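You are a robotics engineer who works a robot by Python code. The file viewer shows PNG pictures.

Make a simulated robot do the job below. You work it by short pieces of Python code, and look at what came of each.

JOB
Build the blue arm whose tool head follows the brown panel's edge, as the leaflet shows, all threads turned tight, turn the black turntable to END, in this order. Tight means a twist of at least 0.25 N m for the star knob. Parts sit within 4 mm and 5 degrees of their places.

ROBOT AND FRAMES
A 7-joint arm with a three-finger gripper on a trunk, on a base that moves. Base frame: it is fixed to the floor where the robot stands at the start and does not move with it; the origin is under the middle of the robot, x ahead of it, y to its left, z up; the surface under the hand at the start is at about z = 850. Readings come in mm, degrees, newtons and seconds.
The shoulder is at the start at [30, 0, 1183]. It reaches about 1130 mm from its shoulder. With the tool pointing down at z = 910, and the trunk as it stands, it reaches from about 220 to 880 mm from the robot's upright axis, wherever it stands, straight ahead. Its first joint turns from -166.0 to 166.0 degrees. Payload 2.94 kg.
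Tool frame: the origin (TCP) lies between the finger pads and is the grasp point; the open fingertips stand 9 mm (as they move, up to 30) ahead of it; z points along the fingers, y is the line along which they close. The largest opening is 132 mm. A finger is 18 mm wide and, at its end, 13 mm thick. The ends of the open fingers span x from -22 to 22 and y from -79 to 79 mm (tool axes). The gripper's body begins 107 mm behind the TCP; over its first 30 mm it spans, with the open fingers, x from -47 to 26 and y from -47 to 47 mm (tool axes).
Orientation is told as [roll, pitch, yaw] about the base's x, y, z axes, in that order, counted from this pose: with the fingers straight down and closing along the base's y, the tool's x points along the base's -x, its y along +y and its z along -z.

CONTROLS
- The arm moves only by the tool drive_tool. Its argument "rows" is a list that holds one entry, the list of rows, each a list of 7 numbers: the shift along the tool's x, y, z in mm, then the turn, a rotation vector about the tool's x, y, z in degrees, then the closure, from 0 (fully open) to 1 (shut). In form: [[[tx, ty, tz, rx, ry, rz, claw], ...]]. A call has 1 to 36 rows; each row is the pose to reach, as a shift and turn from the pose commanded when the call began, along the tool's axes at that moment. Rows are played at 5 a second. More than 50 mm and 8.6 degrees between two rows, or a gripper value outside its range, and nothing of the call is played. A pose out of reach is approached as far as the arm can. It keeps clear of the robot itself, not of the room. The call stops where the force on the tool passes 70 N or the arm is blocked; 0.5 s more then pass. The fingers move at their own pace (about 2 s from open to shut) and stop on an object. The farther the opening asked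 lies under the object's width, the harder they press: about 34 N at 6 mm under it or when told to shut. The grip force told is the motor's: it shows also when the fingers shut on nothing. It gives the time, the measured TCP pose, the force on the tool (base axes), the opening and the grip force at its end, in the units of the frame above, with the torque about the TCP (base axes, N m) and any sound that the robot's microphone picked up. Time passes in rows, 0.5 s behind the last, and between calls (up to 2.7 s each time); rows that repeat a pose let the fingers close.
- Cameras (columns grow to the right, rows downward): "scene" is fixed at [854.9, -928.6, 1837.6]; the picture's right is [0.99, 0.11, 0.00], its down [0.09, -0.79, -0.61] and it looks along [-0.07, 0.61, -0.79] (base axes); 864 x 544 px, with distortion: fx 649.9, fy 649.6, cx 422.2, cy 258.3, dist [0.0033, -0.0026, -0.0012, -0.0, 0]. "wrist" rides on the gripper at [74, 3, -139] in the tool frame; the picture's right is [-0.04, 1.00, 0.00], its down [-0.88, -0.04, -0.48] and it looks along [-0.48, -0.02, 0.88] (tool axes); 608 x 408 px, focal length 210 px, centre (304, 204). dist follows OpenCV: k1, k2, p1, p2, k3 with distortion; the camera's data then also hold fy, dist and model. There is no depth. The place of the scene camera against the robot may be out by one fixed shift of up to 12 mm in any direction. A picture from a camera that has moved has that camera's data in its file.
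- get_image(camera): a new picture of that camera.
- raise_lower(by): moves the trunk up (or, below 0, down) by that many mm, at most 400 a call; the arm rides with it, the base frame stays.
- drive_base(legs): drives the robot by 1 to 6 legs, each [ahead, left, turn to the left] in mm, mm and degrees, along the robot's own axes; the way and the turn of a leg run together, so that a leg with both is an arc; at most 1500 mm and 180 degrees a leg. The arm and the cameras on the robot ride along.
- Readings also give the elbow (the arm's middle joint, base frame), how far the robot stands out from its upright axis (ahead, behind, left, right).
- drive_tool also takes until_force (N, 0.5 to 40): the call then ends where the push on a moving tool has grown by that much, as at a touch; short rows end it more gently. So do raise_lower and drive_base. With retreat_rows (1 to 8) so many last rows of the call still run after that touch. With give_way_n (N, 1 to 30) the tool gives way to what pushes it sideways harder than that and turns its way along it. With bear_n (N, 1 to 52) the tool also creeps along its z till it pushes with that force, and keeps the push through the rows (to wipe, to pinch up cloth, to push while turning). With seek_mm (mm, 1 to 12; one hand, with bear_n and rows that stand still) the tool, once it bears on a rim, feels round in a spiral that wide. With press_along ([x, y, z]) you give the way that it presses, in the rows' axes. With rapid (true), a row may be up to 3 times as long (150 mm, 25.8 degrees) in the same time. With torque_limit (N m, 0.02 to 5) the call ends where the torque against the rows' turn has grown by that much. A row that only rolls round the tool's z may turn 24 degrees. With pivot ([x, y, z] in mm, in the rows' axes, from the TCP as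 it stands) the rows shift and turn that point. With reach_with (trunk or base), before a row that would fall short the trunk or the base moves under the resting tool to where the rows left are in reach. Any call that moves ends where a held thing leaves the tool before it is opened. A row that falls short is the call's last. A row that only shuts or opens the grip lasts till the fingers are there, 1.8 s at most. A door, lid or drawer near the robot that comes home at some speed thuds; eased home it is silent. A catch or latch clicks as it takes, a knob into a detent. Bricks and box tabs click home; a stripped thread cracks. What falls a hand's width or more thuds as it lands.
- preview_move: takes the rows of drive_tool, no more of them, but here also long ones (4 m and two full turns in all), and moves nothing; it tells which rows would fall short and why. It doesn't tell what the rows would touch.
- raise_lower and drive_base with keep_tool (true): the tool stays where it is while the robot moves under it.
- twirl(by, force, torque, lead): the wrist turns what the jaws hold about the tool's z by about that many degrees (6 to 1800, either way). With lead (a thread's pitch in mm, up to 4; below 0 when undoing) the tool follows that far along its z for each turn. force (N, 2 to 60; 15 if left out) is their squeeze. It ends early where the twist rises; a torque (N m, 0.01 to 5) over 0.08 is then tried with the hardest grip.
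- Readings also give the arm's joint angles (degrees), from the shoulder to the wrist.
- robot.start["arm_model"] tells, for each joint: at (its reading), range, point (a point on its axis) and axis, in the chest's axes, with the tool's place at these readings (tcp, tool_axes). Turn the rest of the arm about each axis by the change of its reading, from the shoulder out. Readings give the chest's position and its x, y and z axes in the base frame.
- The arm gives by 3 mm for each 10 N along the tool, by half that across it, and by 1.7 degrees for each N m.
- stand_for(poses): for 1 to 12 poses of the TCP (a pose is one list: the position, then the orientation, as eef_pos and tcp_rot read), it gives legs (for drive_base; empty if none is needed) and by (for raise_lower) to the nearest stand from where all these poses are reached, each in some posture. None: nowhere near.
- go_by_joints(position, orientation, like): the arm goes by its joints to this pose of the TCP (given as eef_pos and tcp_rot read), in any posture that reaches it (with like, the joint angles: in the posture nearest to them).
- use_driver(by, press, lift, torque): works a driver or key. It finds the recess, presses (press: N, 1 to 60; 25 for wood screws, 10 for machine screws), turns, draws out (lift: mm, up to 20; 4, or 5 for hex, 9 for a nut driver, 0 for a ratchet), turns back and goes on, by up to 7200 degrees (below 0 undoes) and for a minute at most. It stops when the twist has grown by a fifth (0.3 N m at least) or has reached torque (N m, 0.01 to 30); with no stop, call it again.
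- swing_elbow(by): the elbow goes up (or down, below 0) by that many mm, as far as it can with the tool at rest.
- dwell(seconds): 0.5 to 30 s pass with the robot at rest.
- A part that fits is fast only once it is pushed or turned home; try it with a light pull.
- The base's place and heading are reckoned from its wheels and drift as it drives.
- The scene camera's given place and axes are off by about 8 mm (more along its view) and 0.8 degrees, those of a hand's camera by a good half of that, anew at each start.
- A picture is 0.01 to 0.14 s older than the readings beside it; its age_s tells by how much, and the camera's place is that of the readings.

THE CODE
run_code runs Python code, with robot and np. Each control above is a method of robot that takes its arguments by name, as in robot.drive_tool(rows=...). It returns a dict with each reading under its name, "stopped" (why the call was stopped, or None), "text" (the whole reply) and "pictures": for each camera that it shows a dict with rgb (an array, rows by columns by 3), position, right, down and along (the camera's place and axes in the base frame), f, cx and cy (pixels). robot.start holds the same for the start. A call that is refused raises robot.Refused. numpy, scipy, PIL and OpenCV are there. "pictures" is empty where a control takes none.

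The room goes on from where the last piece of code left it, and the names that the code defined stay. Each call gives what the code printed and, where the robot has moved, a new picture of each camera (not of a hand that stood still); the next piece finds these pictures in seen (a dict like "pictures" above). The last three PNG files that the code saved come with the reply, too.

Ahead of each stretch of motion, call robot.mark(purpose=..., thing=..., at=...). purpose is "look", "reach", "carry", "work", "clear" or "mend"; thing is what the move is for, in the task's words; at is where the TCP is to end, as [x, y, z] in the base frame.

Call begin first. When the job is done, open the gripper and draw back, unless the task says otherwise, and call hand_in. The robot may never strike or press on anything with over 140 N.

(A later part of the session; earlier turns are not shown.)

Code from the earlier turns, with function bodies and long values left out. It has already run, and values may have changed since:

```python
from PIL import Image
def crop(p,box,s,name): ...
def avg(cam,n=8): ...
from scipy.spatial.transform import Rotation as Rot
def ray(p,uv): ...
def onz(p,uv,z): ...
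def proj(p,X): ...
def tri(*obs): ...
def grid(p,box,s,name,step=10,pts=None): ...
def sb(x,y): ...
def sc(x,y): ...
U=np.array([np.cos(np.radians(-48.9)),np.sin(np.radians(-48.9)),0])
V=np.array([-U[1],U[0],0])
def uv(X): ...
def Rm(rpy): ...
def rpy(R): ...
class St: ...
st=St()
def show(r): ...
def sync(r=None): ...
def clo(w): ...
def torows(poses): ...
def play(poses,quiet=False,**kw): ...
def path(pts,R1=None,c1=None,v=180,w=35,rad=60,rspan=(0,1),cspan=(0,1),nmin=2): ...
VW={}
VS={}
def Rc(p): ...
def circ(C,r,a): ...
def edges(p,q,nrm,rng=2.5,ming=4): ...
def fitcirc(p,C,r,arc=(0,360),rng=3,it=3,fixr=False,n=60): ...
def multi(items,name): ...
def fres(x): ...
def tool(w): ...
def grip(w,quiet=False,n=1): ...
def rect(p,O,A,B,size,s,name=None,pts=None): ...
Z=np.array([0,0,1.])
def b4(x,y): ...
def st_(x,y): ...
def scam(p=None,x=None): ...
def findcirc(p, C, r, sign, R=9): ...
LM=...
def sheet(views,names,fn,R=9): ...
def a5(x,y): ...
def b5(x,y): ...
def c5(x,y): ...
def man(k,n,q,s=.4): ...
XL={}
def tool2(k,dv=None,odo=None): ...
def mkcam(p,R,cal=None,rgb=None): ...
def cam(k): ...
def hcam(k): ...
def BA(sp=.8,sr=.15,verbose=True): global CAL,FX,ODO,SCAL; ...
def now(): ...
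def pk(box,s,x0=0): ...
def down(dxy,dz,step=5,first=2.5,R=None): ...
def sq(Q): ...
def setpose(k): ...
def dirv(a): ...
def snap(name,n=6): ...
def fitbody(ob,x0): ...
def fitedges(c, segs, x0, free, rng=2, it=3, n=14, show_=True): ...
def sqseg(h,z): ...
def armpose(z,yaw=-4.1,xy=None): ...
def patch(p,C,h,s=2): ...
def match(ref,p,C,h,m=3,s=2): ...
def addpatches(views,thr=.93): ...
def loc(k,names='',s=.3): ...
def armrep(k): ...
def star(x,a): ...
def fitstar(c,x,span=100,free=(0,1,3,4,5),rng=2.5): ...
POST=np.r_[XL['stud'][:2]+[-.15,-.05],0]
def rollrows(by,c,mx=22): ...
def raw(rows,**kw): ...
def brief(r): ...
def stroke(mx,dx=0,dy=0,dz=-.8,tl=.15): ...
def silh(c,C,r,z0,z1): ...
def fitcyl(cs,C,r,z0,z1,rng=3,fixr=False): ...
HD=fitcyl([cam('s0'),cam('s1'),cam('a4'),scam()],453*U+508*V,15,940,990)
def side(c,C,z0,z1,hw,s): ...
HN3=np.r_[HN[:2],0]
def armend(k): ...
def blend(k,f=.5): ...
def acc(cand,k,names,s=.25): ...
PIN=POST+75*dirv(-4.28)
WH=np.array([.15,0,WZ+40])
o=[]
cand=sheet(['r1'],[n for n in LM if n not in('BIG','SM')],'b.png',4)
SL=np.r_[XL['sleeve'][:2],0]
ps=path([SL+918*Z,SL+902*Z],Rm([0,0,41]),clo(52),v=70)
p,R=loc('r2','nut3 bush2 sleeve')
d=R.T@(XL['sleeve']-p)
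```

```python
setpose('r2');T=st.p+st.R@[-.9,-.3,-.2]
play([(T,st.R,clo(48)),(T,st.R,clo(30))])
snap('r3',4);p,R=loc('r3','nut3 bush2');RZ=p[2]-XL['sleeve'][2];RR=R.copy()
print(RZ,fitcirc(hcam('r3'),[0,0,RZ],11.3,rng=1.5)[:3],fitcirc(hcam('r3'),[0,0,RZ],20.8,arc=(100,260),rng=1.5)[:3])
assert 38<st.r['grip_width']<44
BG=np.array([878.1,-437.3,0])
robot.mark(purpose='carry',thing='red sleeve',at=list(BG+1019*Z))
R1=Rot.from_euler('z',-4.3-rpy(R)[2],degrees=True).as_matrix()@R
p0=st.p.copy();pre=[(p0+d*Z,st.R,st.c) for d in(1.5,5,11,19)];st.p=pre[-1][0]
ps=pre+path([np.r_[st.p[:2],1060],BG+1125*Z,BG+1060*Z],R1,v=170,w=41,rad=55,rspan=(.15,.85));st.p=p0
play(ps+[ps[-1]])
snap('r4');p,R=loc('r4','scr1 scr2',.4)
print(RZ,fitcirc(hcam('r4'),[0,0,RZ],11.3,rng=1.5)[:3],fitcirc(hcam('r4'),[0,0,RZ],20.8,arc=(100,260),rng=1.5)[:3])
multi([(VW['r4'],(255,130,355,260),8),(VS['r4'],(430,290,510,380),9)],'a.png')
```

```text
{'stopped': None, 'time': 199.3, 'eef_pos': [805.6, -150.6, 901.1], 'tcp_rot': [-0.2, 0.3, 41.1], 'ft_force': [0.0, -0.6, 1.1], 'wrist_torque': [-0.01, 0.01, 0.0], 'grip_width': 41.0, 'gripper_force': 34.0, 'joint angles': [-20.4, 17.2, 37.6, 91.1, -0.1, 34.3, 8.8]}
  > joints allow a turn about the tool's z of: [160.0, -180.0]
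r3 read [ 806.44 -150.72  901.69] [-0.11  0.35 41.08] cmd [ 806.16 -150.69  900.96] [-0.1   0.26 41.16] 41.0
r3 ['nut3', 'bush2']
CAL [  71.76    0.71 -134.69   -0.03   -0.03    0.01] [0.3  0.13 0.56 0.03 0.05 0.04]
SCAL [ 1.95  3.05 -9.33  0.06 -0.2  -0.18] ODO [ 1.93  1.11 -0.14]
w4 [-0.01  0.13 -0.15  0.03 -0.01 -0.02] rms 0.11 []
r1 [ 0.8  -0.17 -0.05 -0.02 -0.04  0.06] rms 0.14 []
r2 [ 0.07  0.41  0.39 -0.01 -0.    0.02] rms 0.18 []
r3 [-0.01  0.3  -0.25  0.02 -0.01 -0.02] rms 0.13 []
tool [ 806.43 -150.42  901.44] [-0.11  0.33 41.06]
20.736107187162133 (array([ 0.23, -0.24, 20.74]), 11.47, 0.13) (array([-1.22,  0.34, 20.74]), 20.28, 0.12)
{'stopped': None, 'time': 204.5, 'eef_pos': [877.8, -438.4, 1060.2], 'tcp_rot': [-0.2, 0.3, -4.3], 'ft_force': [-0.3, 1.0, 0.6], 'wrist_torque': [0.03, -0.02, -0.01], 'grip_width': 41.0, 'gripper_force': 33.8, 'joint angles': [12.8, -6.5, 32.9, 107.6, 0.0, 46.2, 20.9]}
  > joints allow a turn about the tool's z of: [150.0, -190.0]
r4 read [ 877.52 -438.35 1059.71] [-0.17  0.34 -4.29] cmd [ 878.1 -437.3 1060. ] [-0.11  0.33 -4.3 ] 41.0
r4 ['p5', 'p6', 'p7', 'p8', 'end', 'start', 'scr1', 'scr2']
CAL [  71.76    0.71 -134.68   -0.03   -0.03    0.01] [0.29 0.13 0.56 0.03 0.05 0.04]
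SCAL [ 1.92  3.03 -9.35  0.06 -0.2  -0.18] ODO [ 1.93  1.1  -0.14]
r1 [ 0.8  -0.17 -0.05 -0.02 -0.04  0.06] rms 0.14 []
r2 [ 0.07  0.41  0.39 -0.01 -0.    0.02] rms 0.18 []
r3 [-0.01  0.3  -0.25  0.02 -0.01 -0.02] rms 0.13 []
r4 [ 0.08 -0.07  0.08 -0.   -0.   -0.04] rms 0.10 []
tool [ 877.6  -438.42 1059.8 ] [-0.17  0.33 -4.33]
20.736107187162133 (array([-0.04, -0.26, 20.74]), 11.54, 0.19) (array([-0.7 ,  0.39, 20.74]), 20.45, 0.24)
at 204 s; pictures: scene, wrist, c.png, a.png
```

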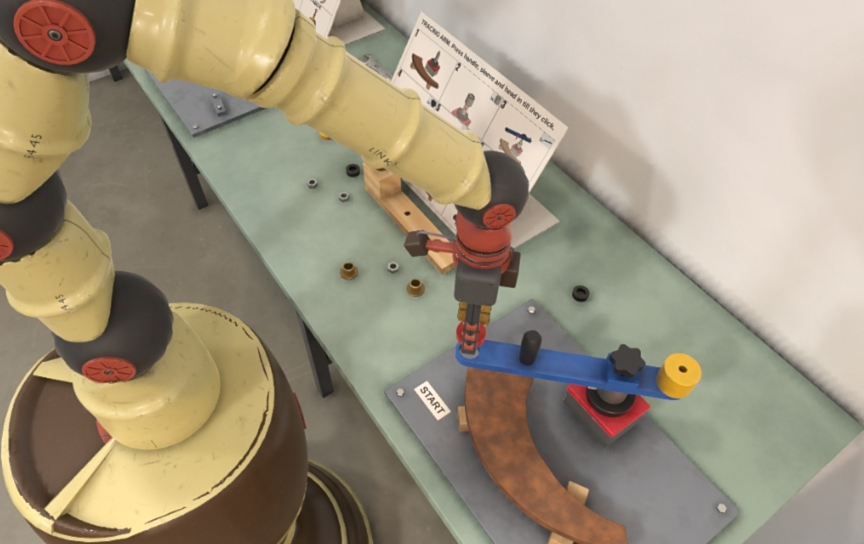

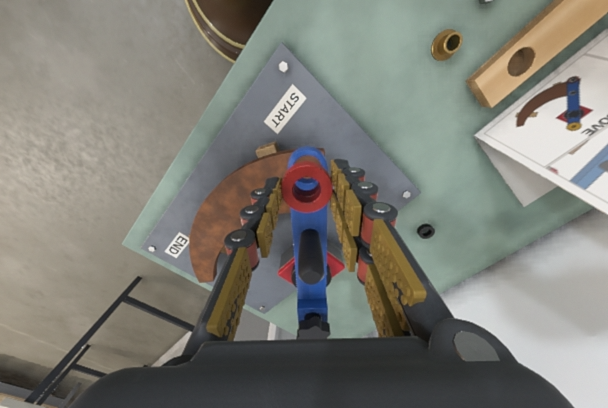

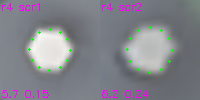

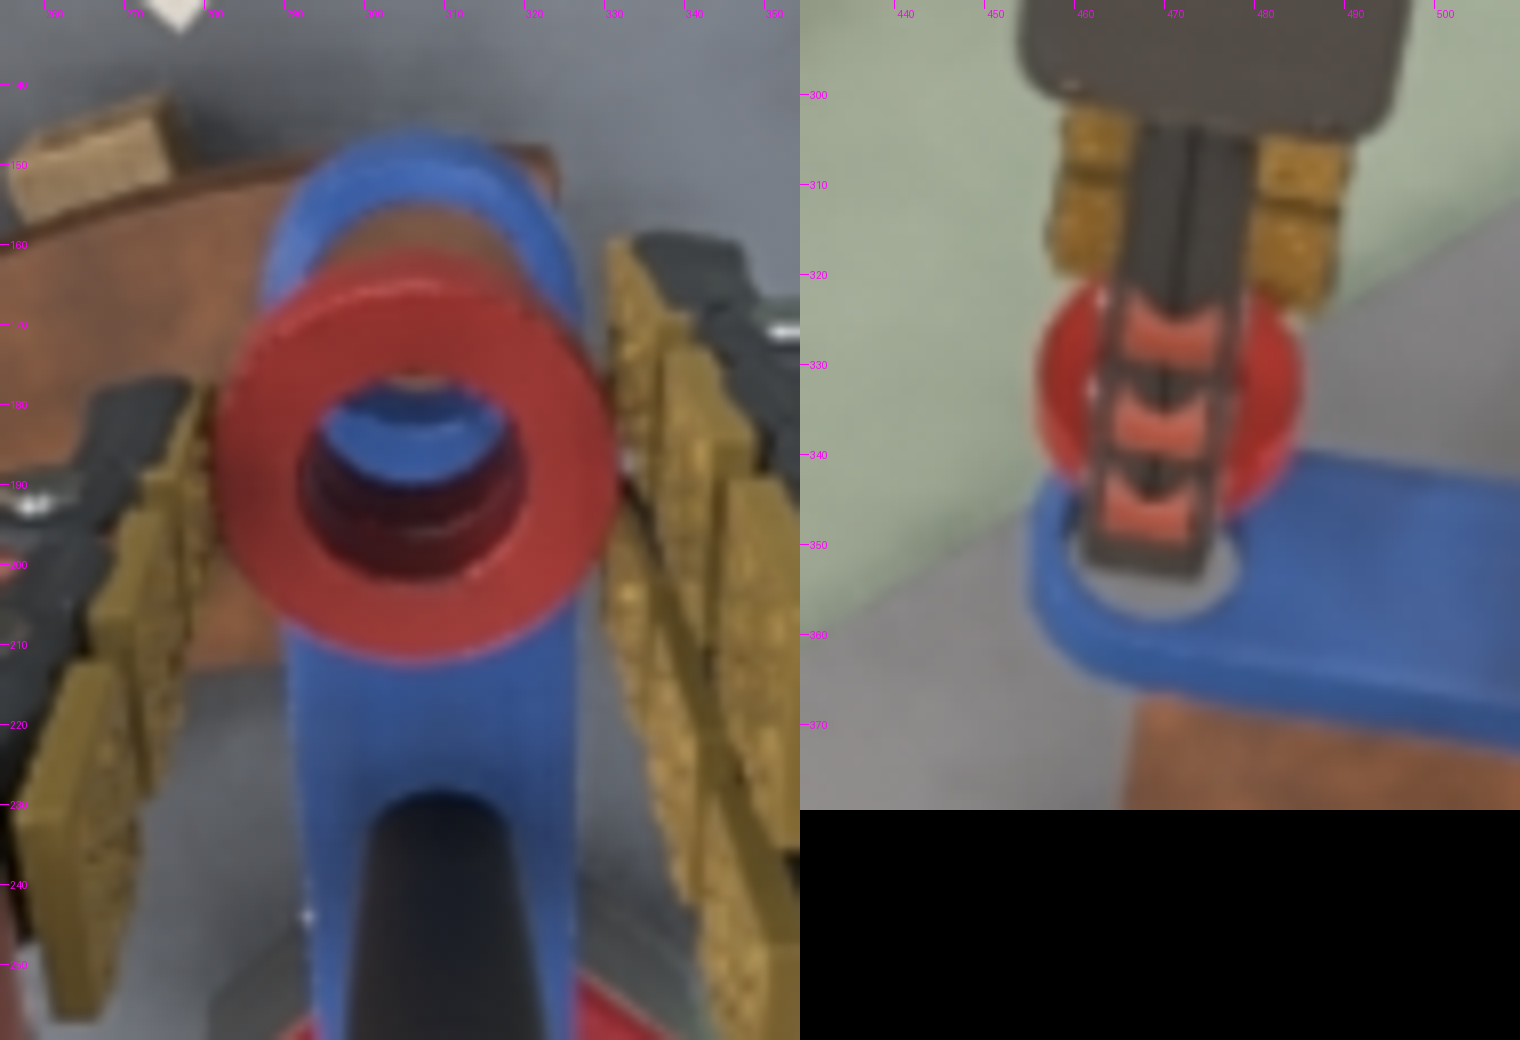

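```python
c=cam('r4');b=fitcirc(c,BG+987*Z,15.3,arc=[(125,225),(-30,20)],rng=1.5);print(b[:3])
print(fitcirc(hcam('r4'),[0,0,RZ+28],11.3,arc=(125,235),rng=2.5,fixr=True)[:3])
RH=np.array([0.,0,RZ+28]);BG=(BG+np.r_[b[0][:2],0])/2
blend('r4',.6);T=BG-R1@RH;T[2]=1039.5
play(path([T+8*Z,T],R1,v=50))
snap('r5');p,R=loc('r5','scr1 scr2',.4);print(p+R@RH,BG)
```

```text
(array([ 877.77, -437.32,  987.  ]), 15.13, 0.12)
(array([-1.72,  0.22, 48.74]), 11.3, 0.12)
{'stopped': None, 'time': 206.0, 'eef_pos': [877.6, -438.4, 1039.0], 'tcp_rot': [-0.2, 0.3, -4.3], 'ft_force': [0.3, -0.8, -0.8], 'wrist_torque': [-0.01, -0.01, -0.03], 'grip_width': 41.0, 'gripper_force': 33.9, 'joint angles': [12.6, -5.3, 34.2, 107.7, 0.0, 43.6, 21.1]}
  > joints allow a turn about the tool's z of: [150.0, -190.0]
r5 read [ 878.1  -437.97 1039.11] [-0.22  0.38 -4.34] cmd [ 878.23 -437.24 1039.5 ] [-0.11  0.33 -4.3 ] 41.0
r5 ['p4', 'p5', 'p6', 'p7', 'p8', 'end', 'start', 'scr1', 'scr2']
CAL [  71.78    0.71 -134.72   -0.04   -0.03    0.01] [0.29 0.13 0.56 0.03 0.05 0.04]
SCAL [ 1.85  2.85 -9.39  0.07 -0.21 -0.18] ODO [ 1.91  1.07 -0.14]
r2 [ 0.06  0.4   0.38 -0.01 -0.    0.02] rms 0.18 []
r3 [-0.02  0.29 -0.25  0.02 -0.01 -0.02] rms 0.13 []
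r4 [ 0.09 -0.14  0.04 -0.   -0.01 -0.04] rms 0.09 []
r5 [ 0.13  0.93  0.16  0.03 -0.01 -0.  ] rms 0.19 []
tool [ 878.23 -437.04 1039.27] [-0.19  0.37 -4.34]
[ 877.91 -437.17  990.53] [ 877.94 -437.31    0.  ]
at 206 s; pictures: scene, wrist, c.png
```

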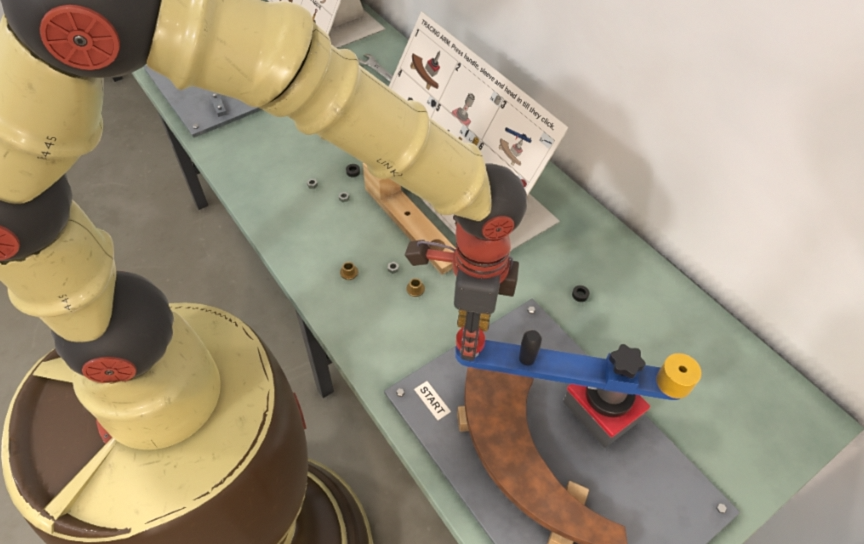

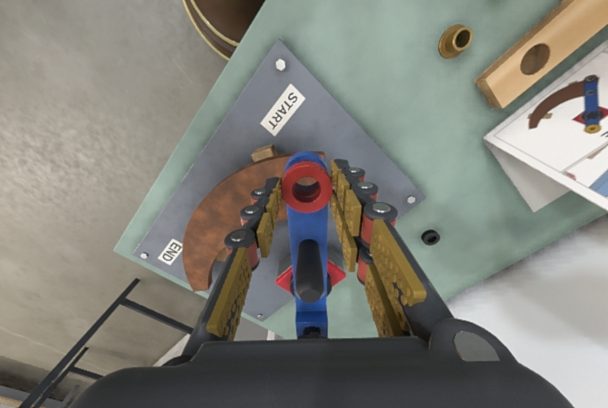

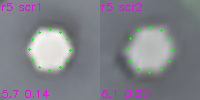

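```python
r=play(down((0,-.12),20,step=1.6,first=2),until_force=6)
snap('r6');p,R=loc('r6','scr1 scr2',.4);print(p+R@RH,BG,'flange',p[2]-RZ-12)
print(fitcirc(hcam('r6'),[0,0,RZ],11.3,rng=1.5)[:3])
```

```text
{'stopped': None, 'time': 209.1, 'eef_pos': [877.3, -437.4, 1020.1], 'tcp_rot': [-0.1, 0.3, -4.3], 'ft_force': [-0.1, 0.1, 2.7], 'wrist_torque': [0.04, 0.02, 0.01], 'grip_width': 41.0, 'gripper_force': 33.4, 'joint angles': [12.7, -4.0, 35.4, 107.6, 0.1, 41.2, 21.0]}
  > joints allow a turn about the tool's z of: [150.0, -190.0]
r6 read [ 878.12 -437.04 1019.84] [-0.06  0.32 -4.35] cmd [ 878.23 -437.36 1019.5 ] [-0.11  0.33 -4.3 ] 41.0
r6 ['p4', 'p5', 'p6', 'p7', 'p8', 'end', 'start', 'scr1', 'scr2']
CAL [  71.77    0.71 -134.7    -0.03   -0.03    0.01] [0.29 0.13 0.56 0.03 0.05 0.04]
SCAL [ 1.7   2.78 -9.42  0.07 -0.21 -0.19] ODO [ 1.91  1.11 -0.14]
r3 [-0.02  0.3  -0.25  0.02 -0.01 -0.02] rms 0.13 []
r4 [ 0.07 -0.13  0.02 -0.   -0.01 -0.04] rms 0.09 []
r5 [ 0.1   0.94  0.13  0.03 -0.02 -0.  ] rms 0.18 []
r6 [ 0.58 -0.38  0.17 -0.06  0.01  0.02] rms 0.28 []
tool [ 878.7  -437.42 1020.01] [-0.13  0.32 -4.33]
[ 878.42 -437.51  971.27] [ 877.94 -437.31    0.  ] flange 987.271309897063
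(array([ 0.07, -0.33, 20.74]), 11.63, 0.12)
at 209 s; pictures: scene, wrist, c.png
```

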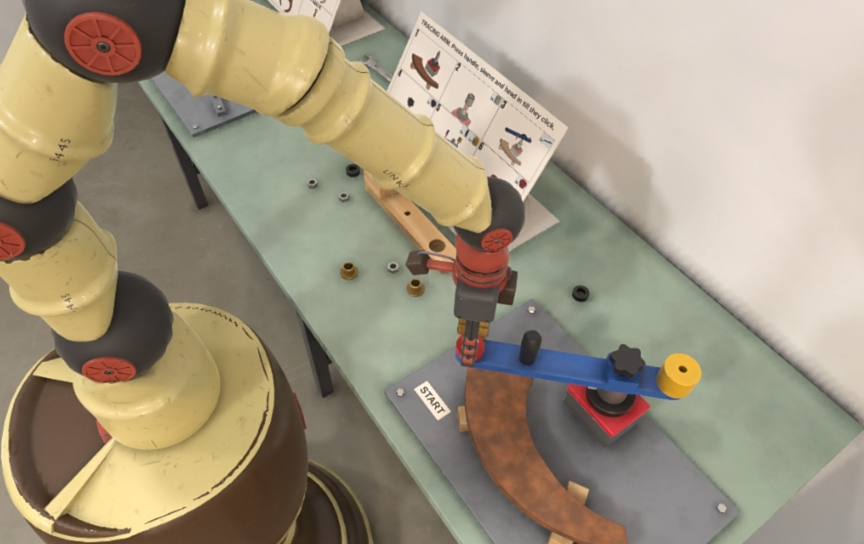

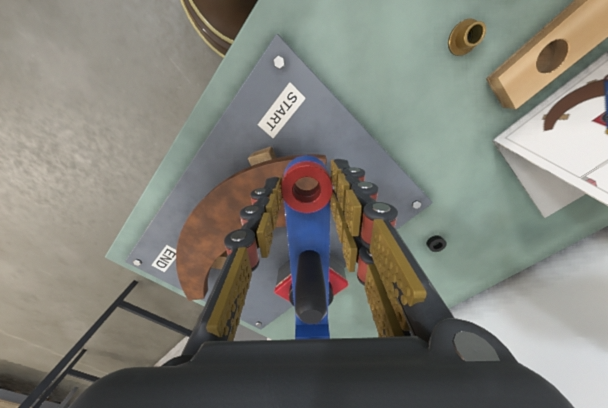

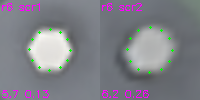

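```python
robot.mark(purpose='work',thing='red sleeve',at=list(BG+1019*Z))
ps=[(st.p-d*Z,st.R,st.c) for d in (1,2,3,4,5,6,6,6)]
r=play(ps,until_force=25)
```

```text
{'stopped': None, 'time': 210.8, 'eef_pos': [877.7, -436.0, 1019.5], 'tcp_rot': [-0.1, 0.4, -4.3], 'ft_force': [-4.8, -0.7, 16.5], 'wrist_torque': [-0.03, 0.09, 0.03], 'grip_width': 41.0, 'gripper_force': 33.5, 'joint angles': [12.7, -3.5, 35.5, 107.2, 0.1, 41.2, 21.0]}
  > mean force: [-5.13, -0.45, 16.58]
  > joints allow a turn about the tool's z of: [150.0, -190.0]
  > heard: snap
at 211 s; pictures: scene, wrist
```

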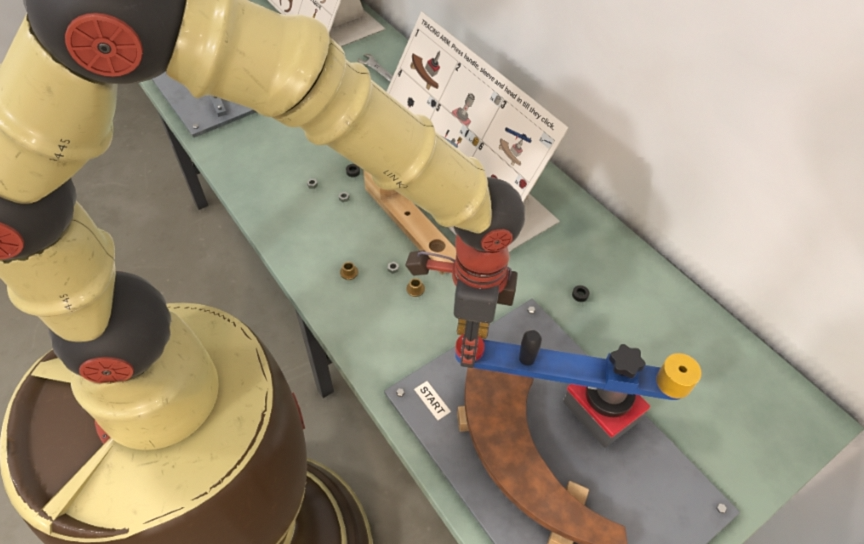

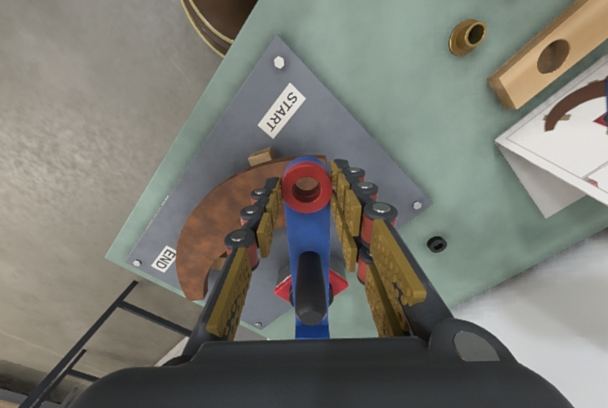

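```python
ps=[(st.p+d*Z,st.R,st.c) for d in (2.5,5,6.8,7.8,7.8,7.8)]
r=play(ps)
snap('r7');p,R=loc('r7','scr1 scr2',.4);print(p+R@[0,0,RZ],fitcirc(hcam('r7'),[0,0,RZ],11.3,rng=1.5)[:3])
HD=fitcyl([cam('h1'),cam('h2'),cam('h4'),scam('w1')],HD,16,945,990);HD3=np.r_[HD[:2],0]
Image.fromarray(np.hstack([side(c,HD,850,1050,32,5) for c in[scam('w1'),cam('h1'),cam('h2'),cam('r1'),cam('w1')]])).save('a.png')
grid(VW['h2'],(360,130,608,380),5,'b.png')
```

```text
{'stopped': None, 'time': 212.1, 'eef_pos': [877.7, -435.8, 1019.7], 'tcp_rot': [-0.1, 0.4, -4.3], 'ft_force': [1.2, -2.1, -3.8], 'wrist_torque': [-0.04, 0.02, -0.03], 'grip_width': 41.0, 'gripper_force': 33.7, 'joint angles': [12.6, -4.0, 35.5, 107.7, 0.0, 41.1, 21.2]}
  > mean force: [0.57, -1.44, -3.7]
  > joints allow a turn about the tool's z of: [150.0, -190.0]
r7 read [ 878.12 -436.05 1019.53] [-0.18  0.42 -4.34] cmd [ 878.23 -437.36 1021.3 ] [-0.11  0.33 -4.3 ] 41.0
r7 ['p4', 'p5', 'p6', 'p7', 'p8', 'end', 'start', 'scr1', 'scr2']
CAL [  71.73    0.73 -134.65   -0.03   -0.03    0.02] [0.29 0.13 0.55 0.03 0.05 0.04]
SCAL [ 1.64  2.83 -9.44  0.07 -0.21 -0.19] ODO [ 1.91  1.14 -0.14]
r4 [ 0.05 -0.08  0.05  0.   -0.01 -0.04] rms 0.09 []
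r5 [ 0.06  0.99  0.15  0.03 -0.02 -0.  ] rms 0.17 []
r6 [ 0.54 -0.34  0.19 -0.06  0.01  0.02] rms 0.27 []
r7 [ 0.45 -0.96 -0.27 -0.06  0.02 -0.03] rms 0.26 []
tool [ 878.57 -437.01 1019.25] [-0.24  0.43 -4.37]
[ 878.41 -437.09  998.52] (array([ 0.05, -0.34, 20.74]), 11.63, 0.12)
cyl [681.31  -4.96  16.24] res 0.24 [15, 16, 15, 16, 15, 15, 16, 14]
at 212 s; pictures: scene, wrist, c.png, a.png, b.png
```

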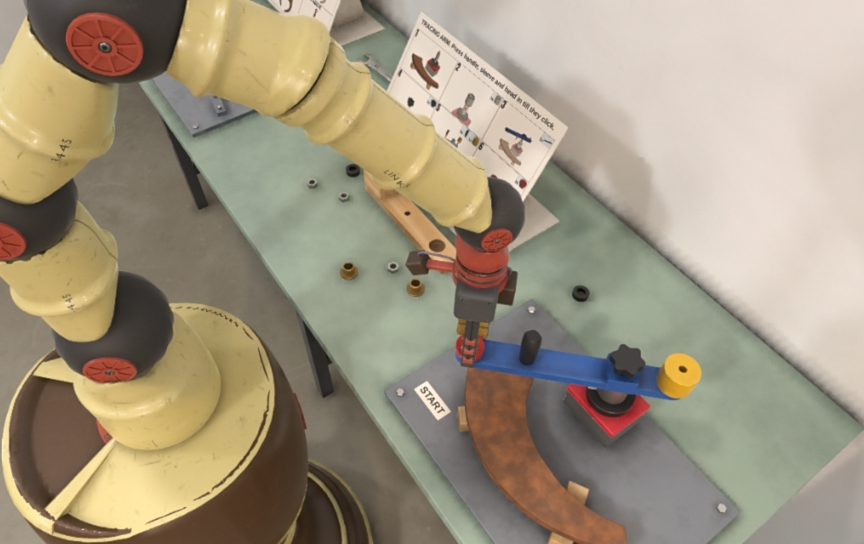

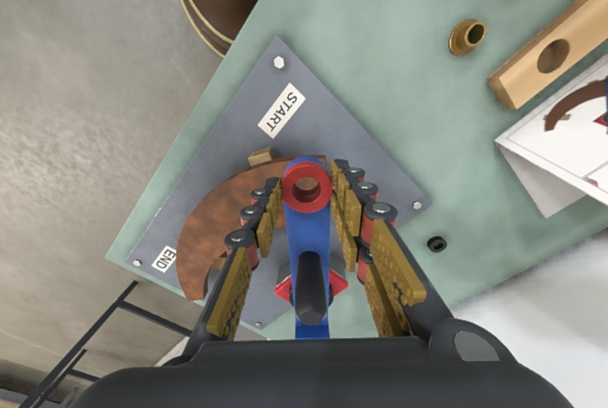

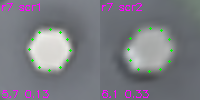

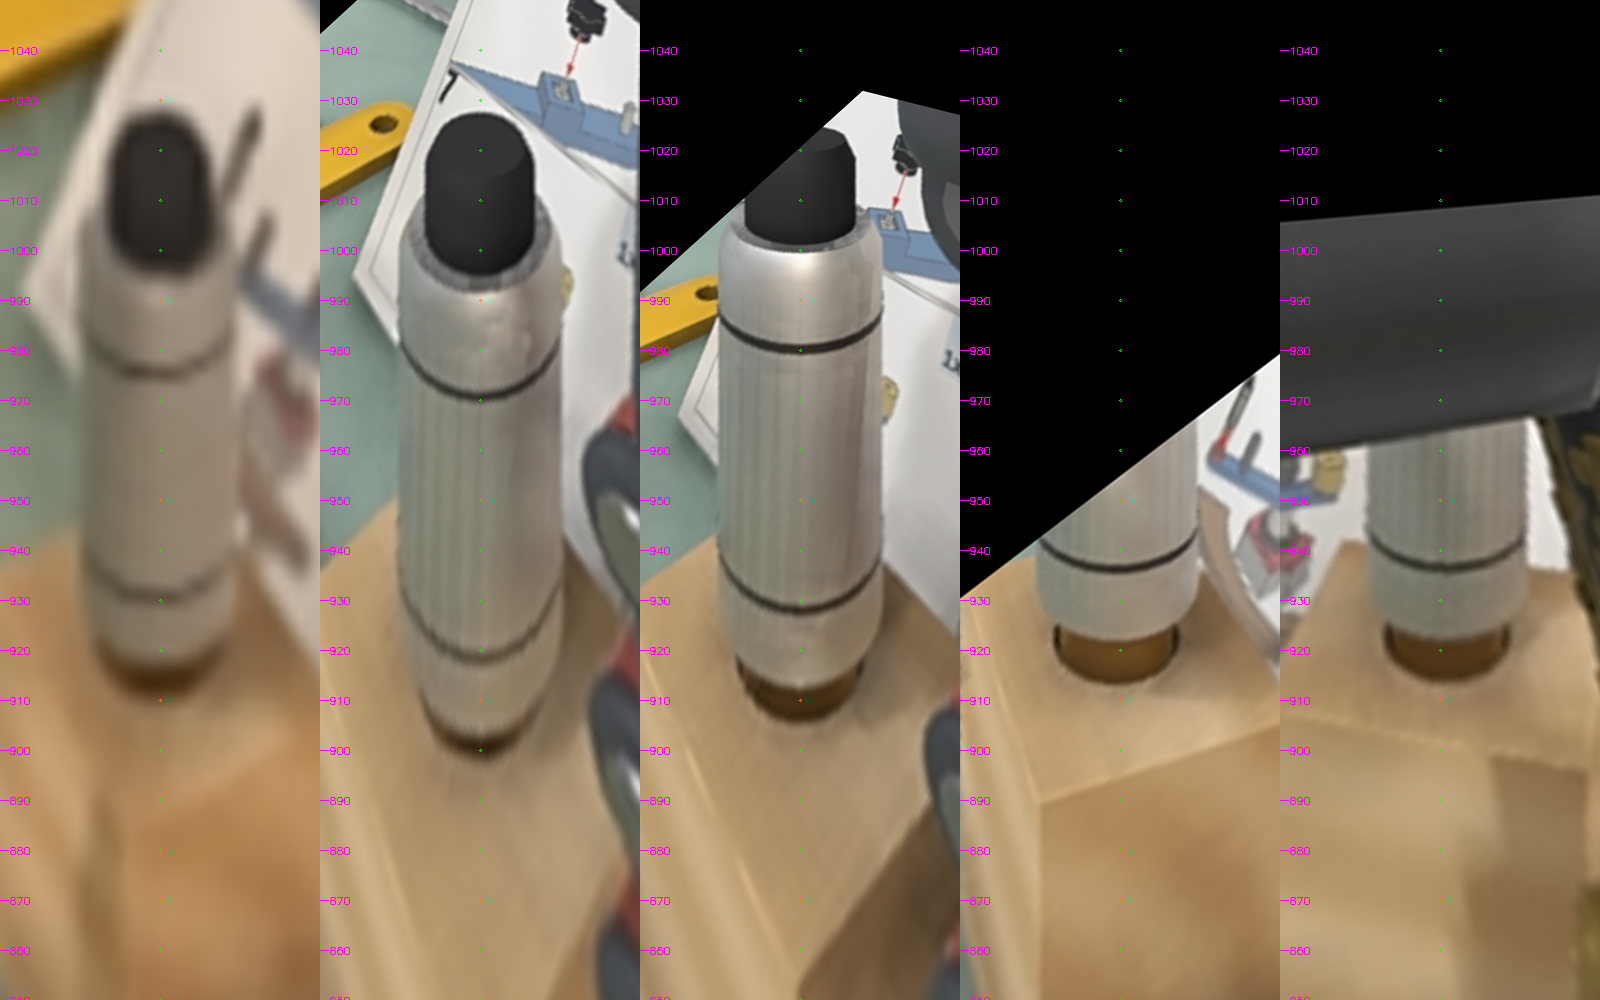

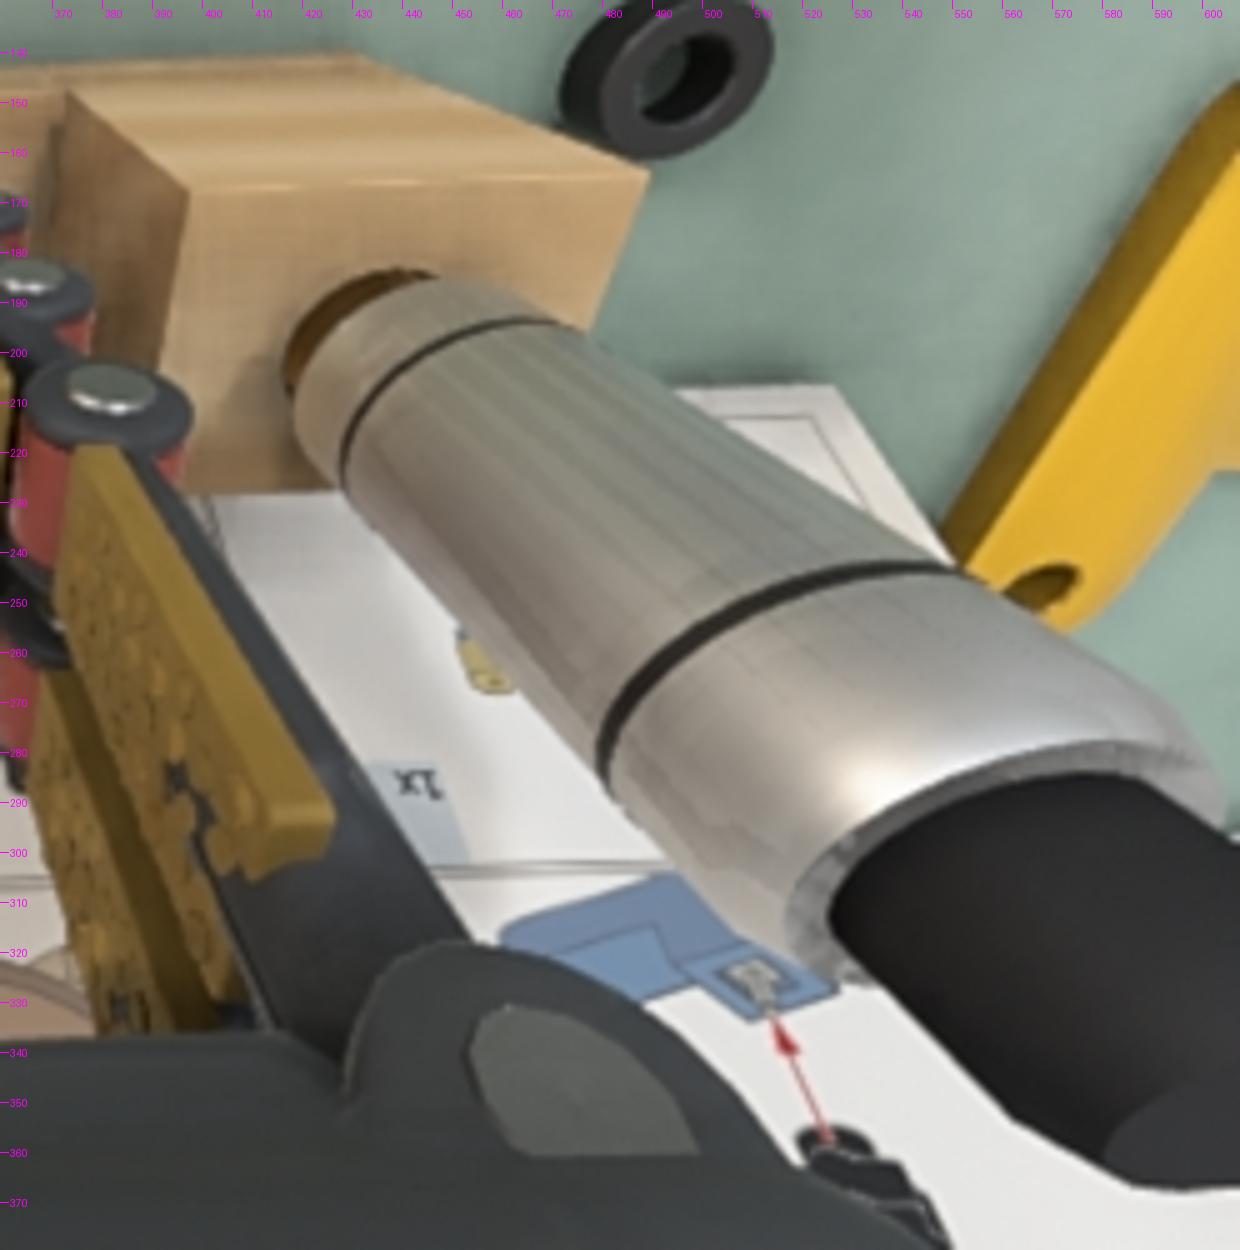

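```python
cs=[cam('h1'),cam('h2'),cam('h4'),scam('w1')]
lo=fitcyl(cs+[cam('w1'),cam('r1')],HD,16.1,944,960,rng=2,fixr=True);hi=fitcyl(cs,HD,16.1,975,998,rng=2,fixr=True)
print(HN3+(HN3-SL)*.9)
BG=np.array([878.3,-437.15,0])
robot.mark(purpose='clear',thing='red sleeve',at=list(BG+1100*Z))
play([(st.p-1.3*Z,st.R,clo(56))],quiet=True)
HD3=np.array([681.3,-6.3,0])
robot.mark(purpose='reach',thing='tool head',at=list(HD3+985*Z))
ps=path([np.r_[st.p[:2],1115],HD3+1125*Z,HD3+1062*Z],Rm([0,0,55]),clo(54),v=200,w=41,rad=55,rspan=(.15,.85))
play(ps+[ps[-1]])
snap('t1')
for n in('sleeve','SM','BIG','tt','ring'): LM.pop(n,None)
cand=sheet(['t1'],list(LM),'b.png',4)
O=290*U+722*V+1114*Z; B=(564-722)*V+(850-1114)*Z; L=np.linalg.norm(B)
rect(cam('t1'),O,U,B/L,(450,L+10),3.2,'a.png');
```

```text
cyl [681.35  -7.11  16.1 ] res 0.25 [16, 14, 16, 16, 16, 14, 16, 16, 16, 16, 0, 13]
cyl [681.35  -6.02  16.1 ] res 0.25 [15, 12, 15, 16, 14, 13, 16, 12]
[681.29  -7.5    0.  ]
{'stopped': None, 'time': 218.0, 'eef_pos': [681.3, -7.6, 1063.3], 'tcp_rot': [0.1, -0.1, 55.0], 'ft_force': [-1.0, 0.0, 0.2], 'wrist_torque': [-0.02, -0.02, -0.02], 'grip_width': 53.1, 'gripper_force': 0.1, 'joint angles': [-38.6, 14.3, 26.7, 84.4, -0.1, 54.1, 13.1]}
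  > joints allow a turn about the tool's z of: [160.0, -180.0]
t1 read [ 681.24   -6.83 1063.71] [ 0.06 -0.17 54.96] cmd [ 681.3   -6.3 1062. ] [ 0.  0. 55.] 53.1
at 218 s; pictures: scene, wrist, b.png, a.png
```

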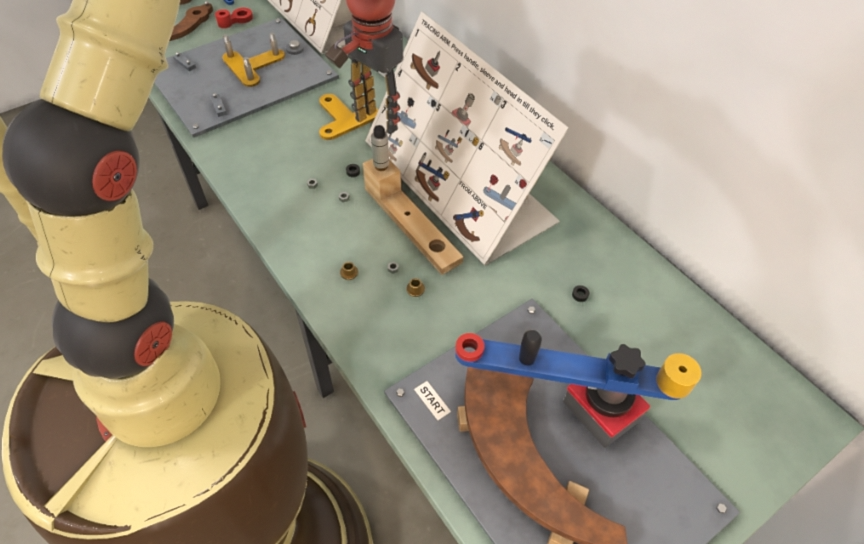

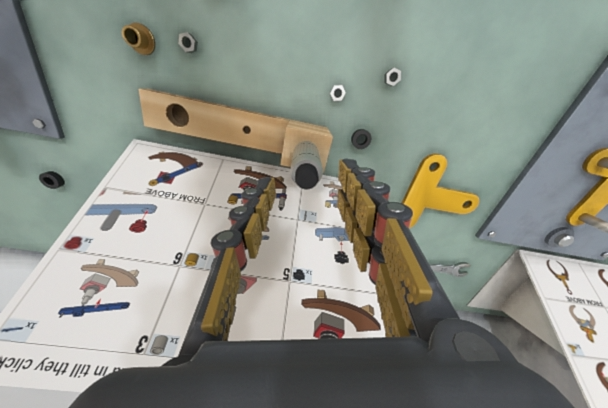

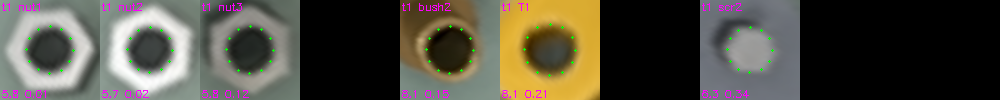

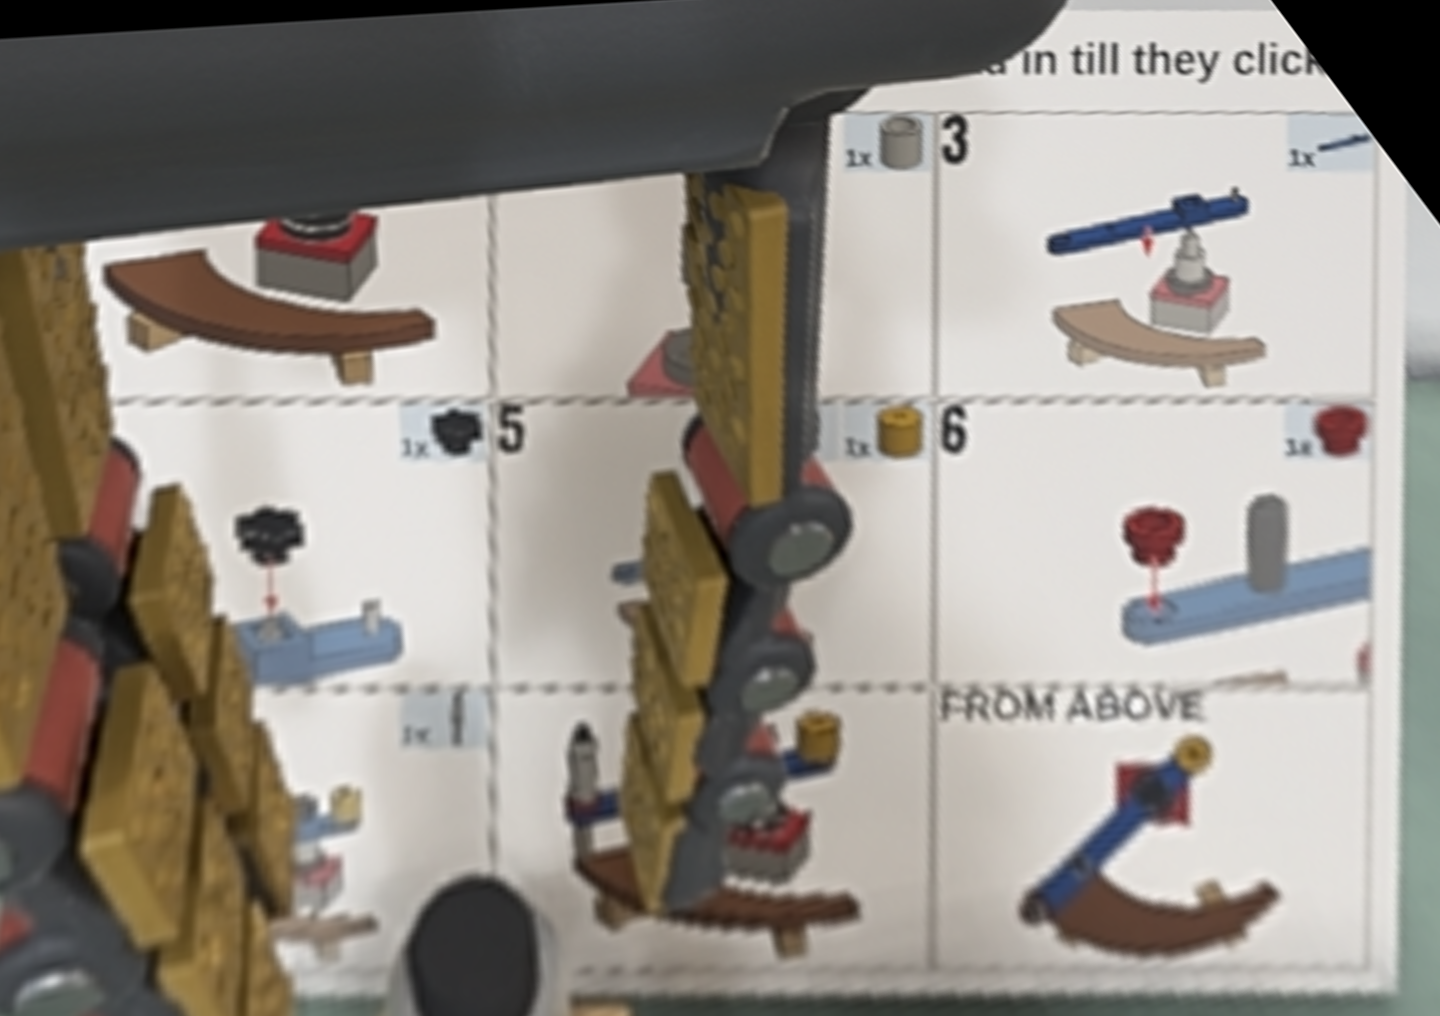

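```python
acc(cand,'t1','nut1 nut2 nut3 bush2 T1');p,R=loc('t1');blend('t1',.5)
print(fitcirc(cam('t1'),HD3+1021*Z,8,rng=2)[:3])
HD3=np.array([681.35,-7.2,0])
play(path([HD3+1030*Z,HD3+985*Z],Rm([0,0,55]),clo(46),v=100))
snap('t2',4);p,R=loc('t2','nut1 nut2 nut3');d=R.T@(HD3+965*Z-p);print(d)
```

```text
t1 ['nut1', 'nut2', 'nut3', 'bush2', 'T1']
CAL [  71.73    0.72 -134.66   -0.03   -0.03    0.01] [0.29 0.12 0.55 0.03 0.05 0.04]
SCAL [ 1.73  2.76 -9.42  0.07 -0.21 -0.18] ODO [ 1.82  1.13 -0.14]
r5 [ 0.06  0.98  0.15  0.03 -0.02 -0.  ] rms 0.17 []
r6 [ 0.53 -0.34  0.19 -0.06  0.01  0.02] rms 0.27 []
r7 [ 0.44 -0.97 -0.27 -0.06  0.02 -0.03] rms 0.26 []
t1 [ 0.67 -0.05 -0.09 -0.03 -0.08  0.  ] rms 0.25 []
tool [ 681.91   -6.87 1063.61] [-0.02 -0.19 54.96]
(array([ 680.85,   -7.92, 1021.  ]), 10.62, 0.08)
{'stopped': None, 'time': 219.5, 'eef_pos': [681.5, -6.0, 986.4], 'tcp_rot': [0.1, 0.0, 54.9], 'ft_force': [0.0, 0.2, -0.3], 'wrist_torque': [0.0, 0.01, 0.0], 'grip_width': 45.9, 'gripper_force': 0.2, 'joint angles': [-38.6, 18.5, 30.3, 84.5, 0.2, 46.5, 13.0]}
  > joints allow a turn about the tool's z of: [150.0, -180.0]
t2 read [681.64  -5.17 985.76] [ 0.1   0.03 54.91] cmd [681.35  -7.2  985.  ] [ 0.  0. 55.] 45.9
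t2 ['nut1', 'nut2', 'nut3']
CAL [  71.73    0.73 -134.65   -0.03   -0.03    0.01] [0.28 0.12 0.55 0.03 0.05 0.04]
SCAL [ 1.7   2.78 -9.41  0.07 -0.21 -0.19] ODO [ 1.84  1.18 -0.14]
r6 [ 0.54 -0.34  0.19 -0.06  0.01  0.02] rms 0.27 []
r7 [ 0.44 -0.96 -0.27 -0.06  0.02 -0.03] rms 0.26 []
t1 [ 0.69 -0.03 -0.11 -0.03 -0.08  0.  ] rms 0.24 []
t2 [-0.21 -0.25  0.17 -0.03  0.02  0.02] rms 0.07 []
tool [681.43  -5.42 985.93] [ 0.1   0.07 54.93]
[ 1.48 -1.   20.93]
at 219 s; pictures: scene, wrist, c.png
```

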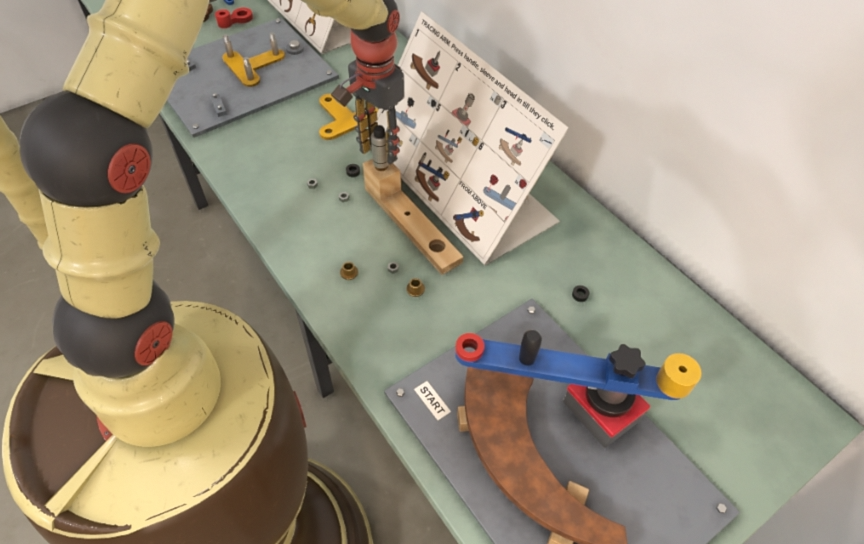

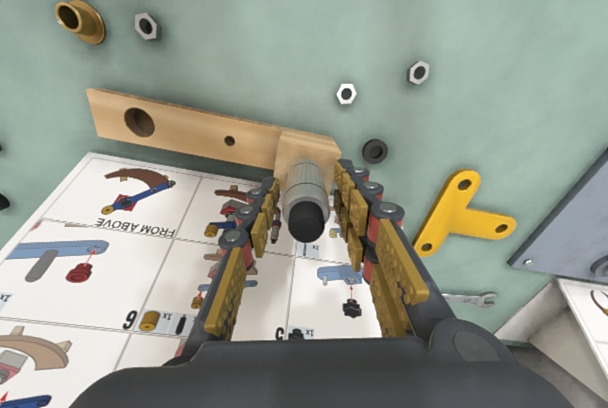

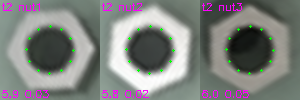

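```python
setpose('t2');T=st.p+st.R@[1.4,-1.0,0]
play([(T,st.R,clo(41)),(T,st.R,clo(20))])
snap('t3');p,R=loc('t3','nut1 nut2 nut3')
TZ=p[2]
def headfit(k):
    h=hcam(k)
    print(k,[fitcirc(h,[0,0,TZ-z],16.2,arc=(-65,65),rng=2.5,fixr=True)[:3] for z in (943.5,989.5)],fitcirc(h,[0,0,TZ-1007],11,arc=(-65,65),rng=2.5,fixr=True)[:3])
headfit('t3')
multi([(VW['t2'],(265,145,350,255),8),(VW['t3'],(265,145,350,255),8)],'a.png')
```

```text
{'stopped': None, 'time': 220.6, 'eef_pos': [681.1, -9.0, 984.9], 'tcp_rot': [0.1, 0.1, 54.9], 'ft_force': [-0.3, 0.0, 0.2], 'wrist_torque': [0.0, 0.01, 0.0], 'grip_width': 31.1, 'gripper_force': 33.9, 'joint angles': [-38.6, 18.3, 30.4, 84.7, 0.2, 46.5, 12.9]}
  > joints allow a turn about the tool's z of: [160.0, -180.0]
t3 read [680.46  -8.55 985.21] [ 0.14  0.2  54.91] cmd [681.44  -7.14 985.93] [ 0.1   0.07 54.93] 31.1
t3 ['nut1', 'nut2', 'nut3']
CAL [  71.72    0.73 -134.65   -0.03   -0.03    0.01] [0.28 0.12 0.55 0.03 0.05 0.04]
SCAL [ 1.7   2.82 -9.39  0.07 -0.21 -0.18] ODO [ 1.84  1.11 -0.14]
r7 [ 0.44 -0.97 -0.27 -0.06  0.02 -0.03] rms 0.26 []
t1 [ 0.67 -0.06 -0.16 -0.03 -0.08  0.  ] rms 0.24 []
t2 [-0.24 -0.29  0.12 -0.03  0.02  0.02] rms 0.06 []
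t3 [ 0.38  0.47  0.55 -0.   -0.02  0.01] rms 0.17 []
tool [680.84  -8.08 985.76] [ 0.12  0.19 54.92]
t3 [(array([-2.32, -1.15, 42.26]), 16.2, 0.28), (array([-1.71, -0.91, -3.74]), 16.2, 0.25)] (array([ -1.3 ,   0.2 , -21.24]), 11.0, 0.08)
at 221 s; pictures: scene, wrist, c.png, a.png
```

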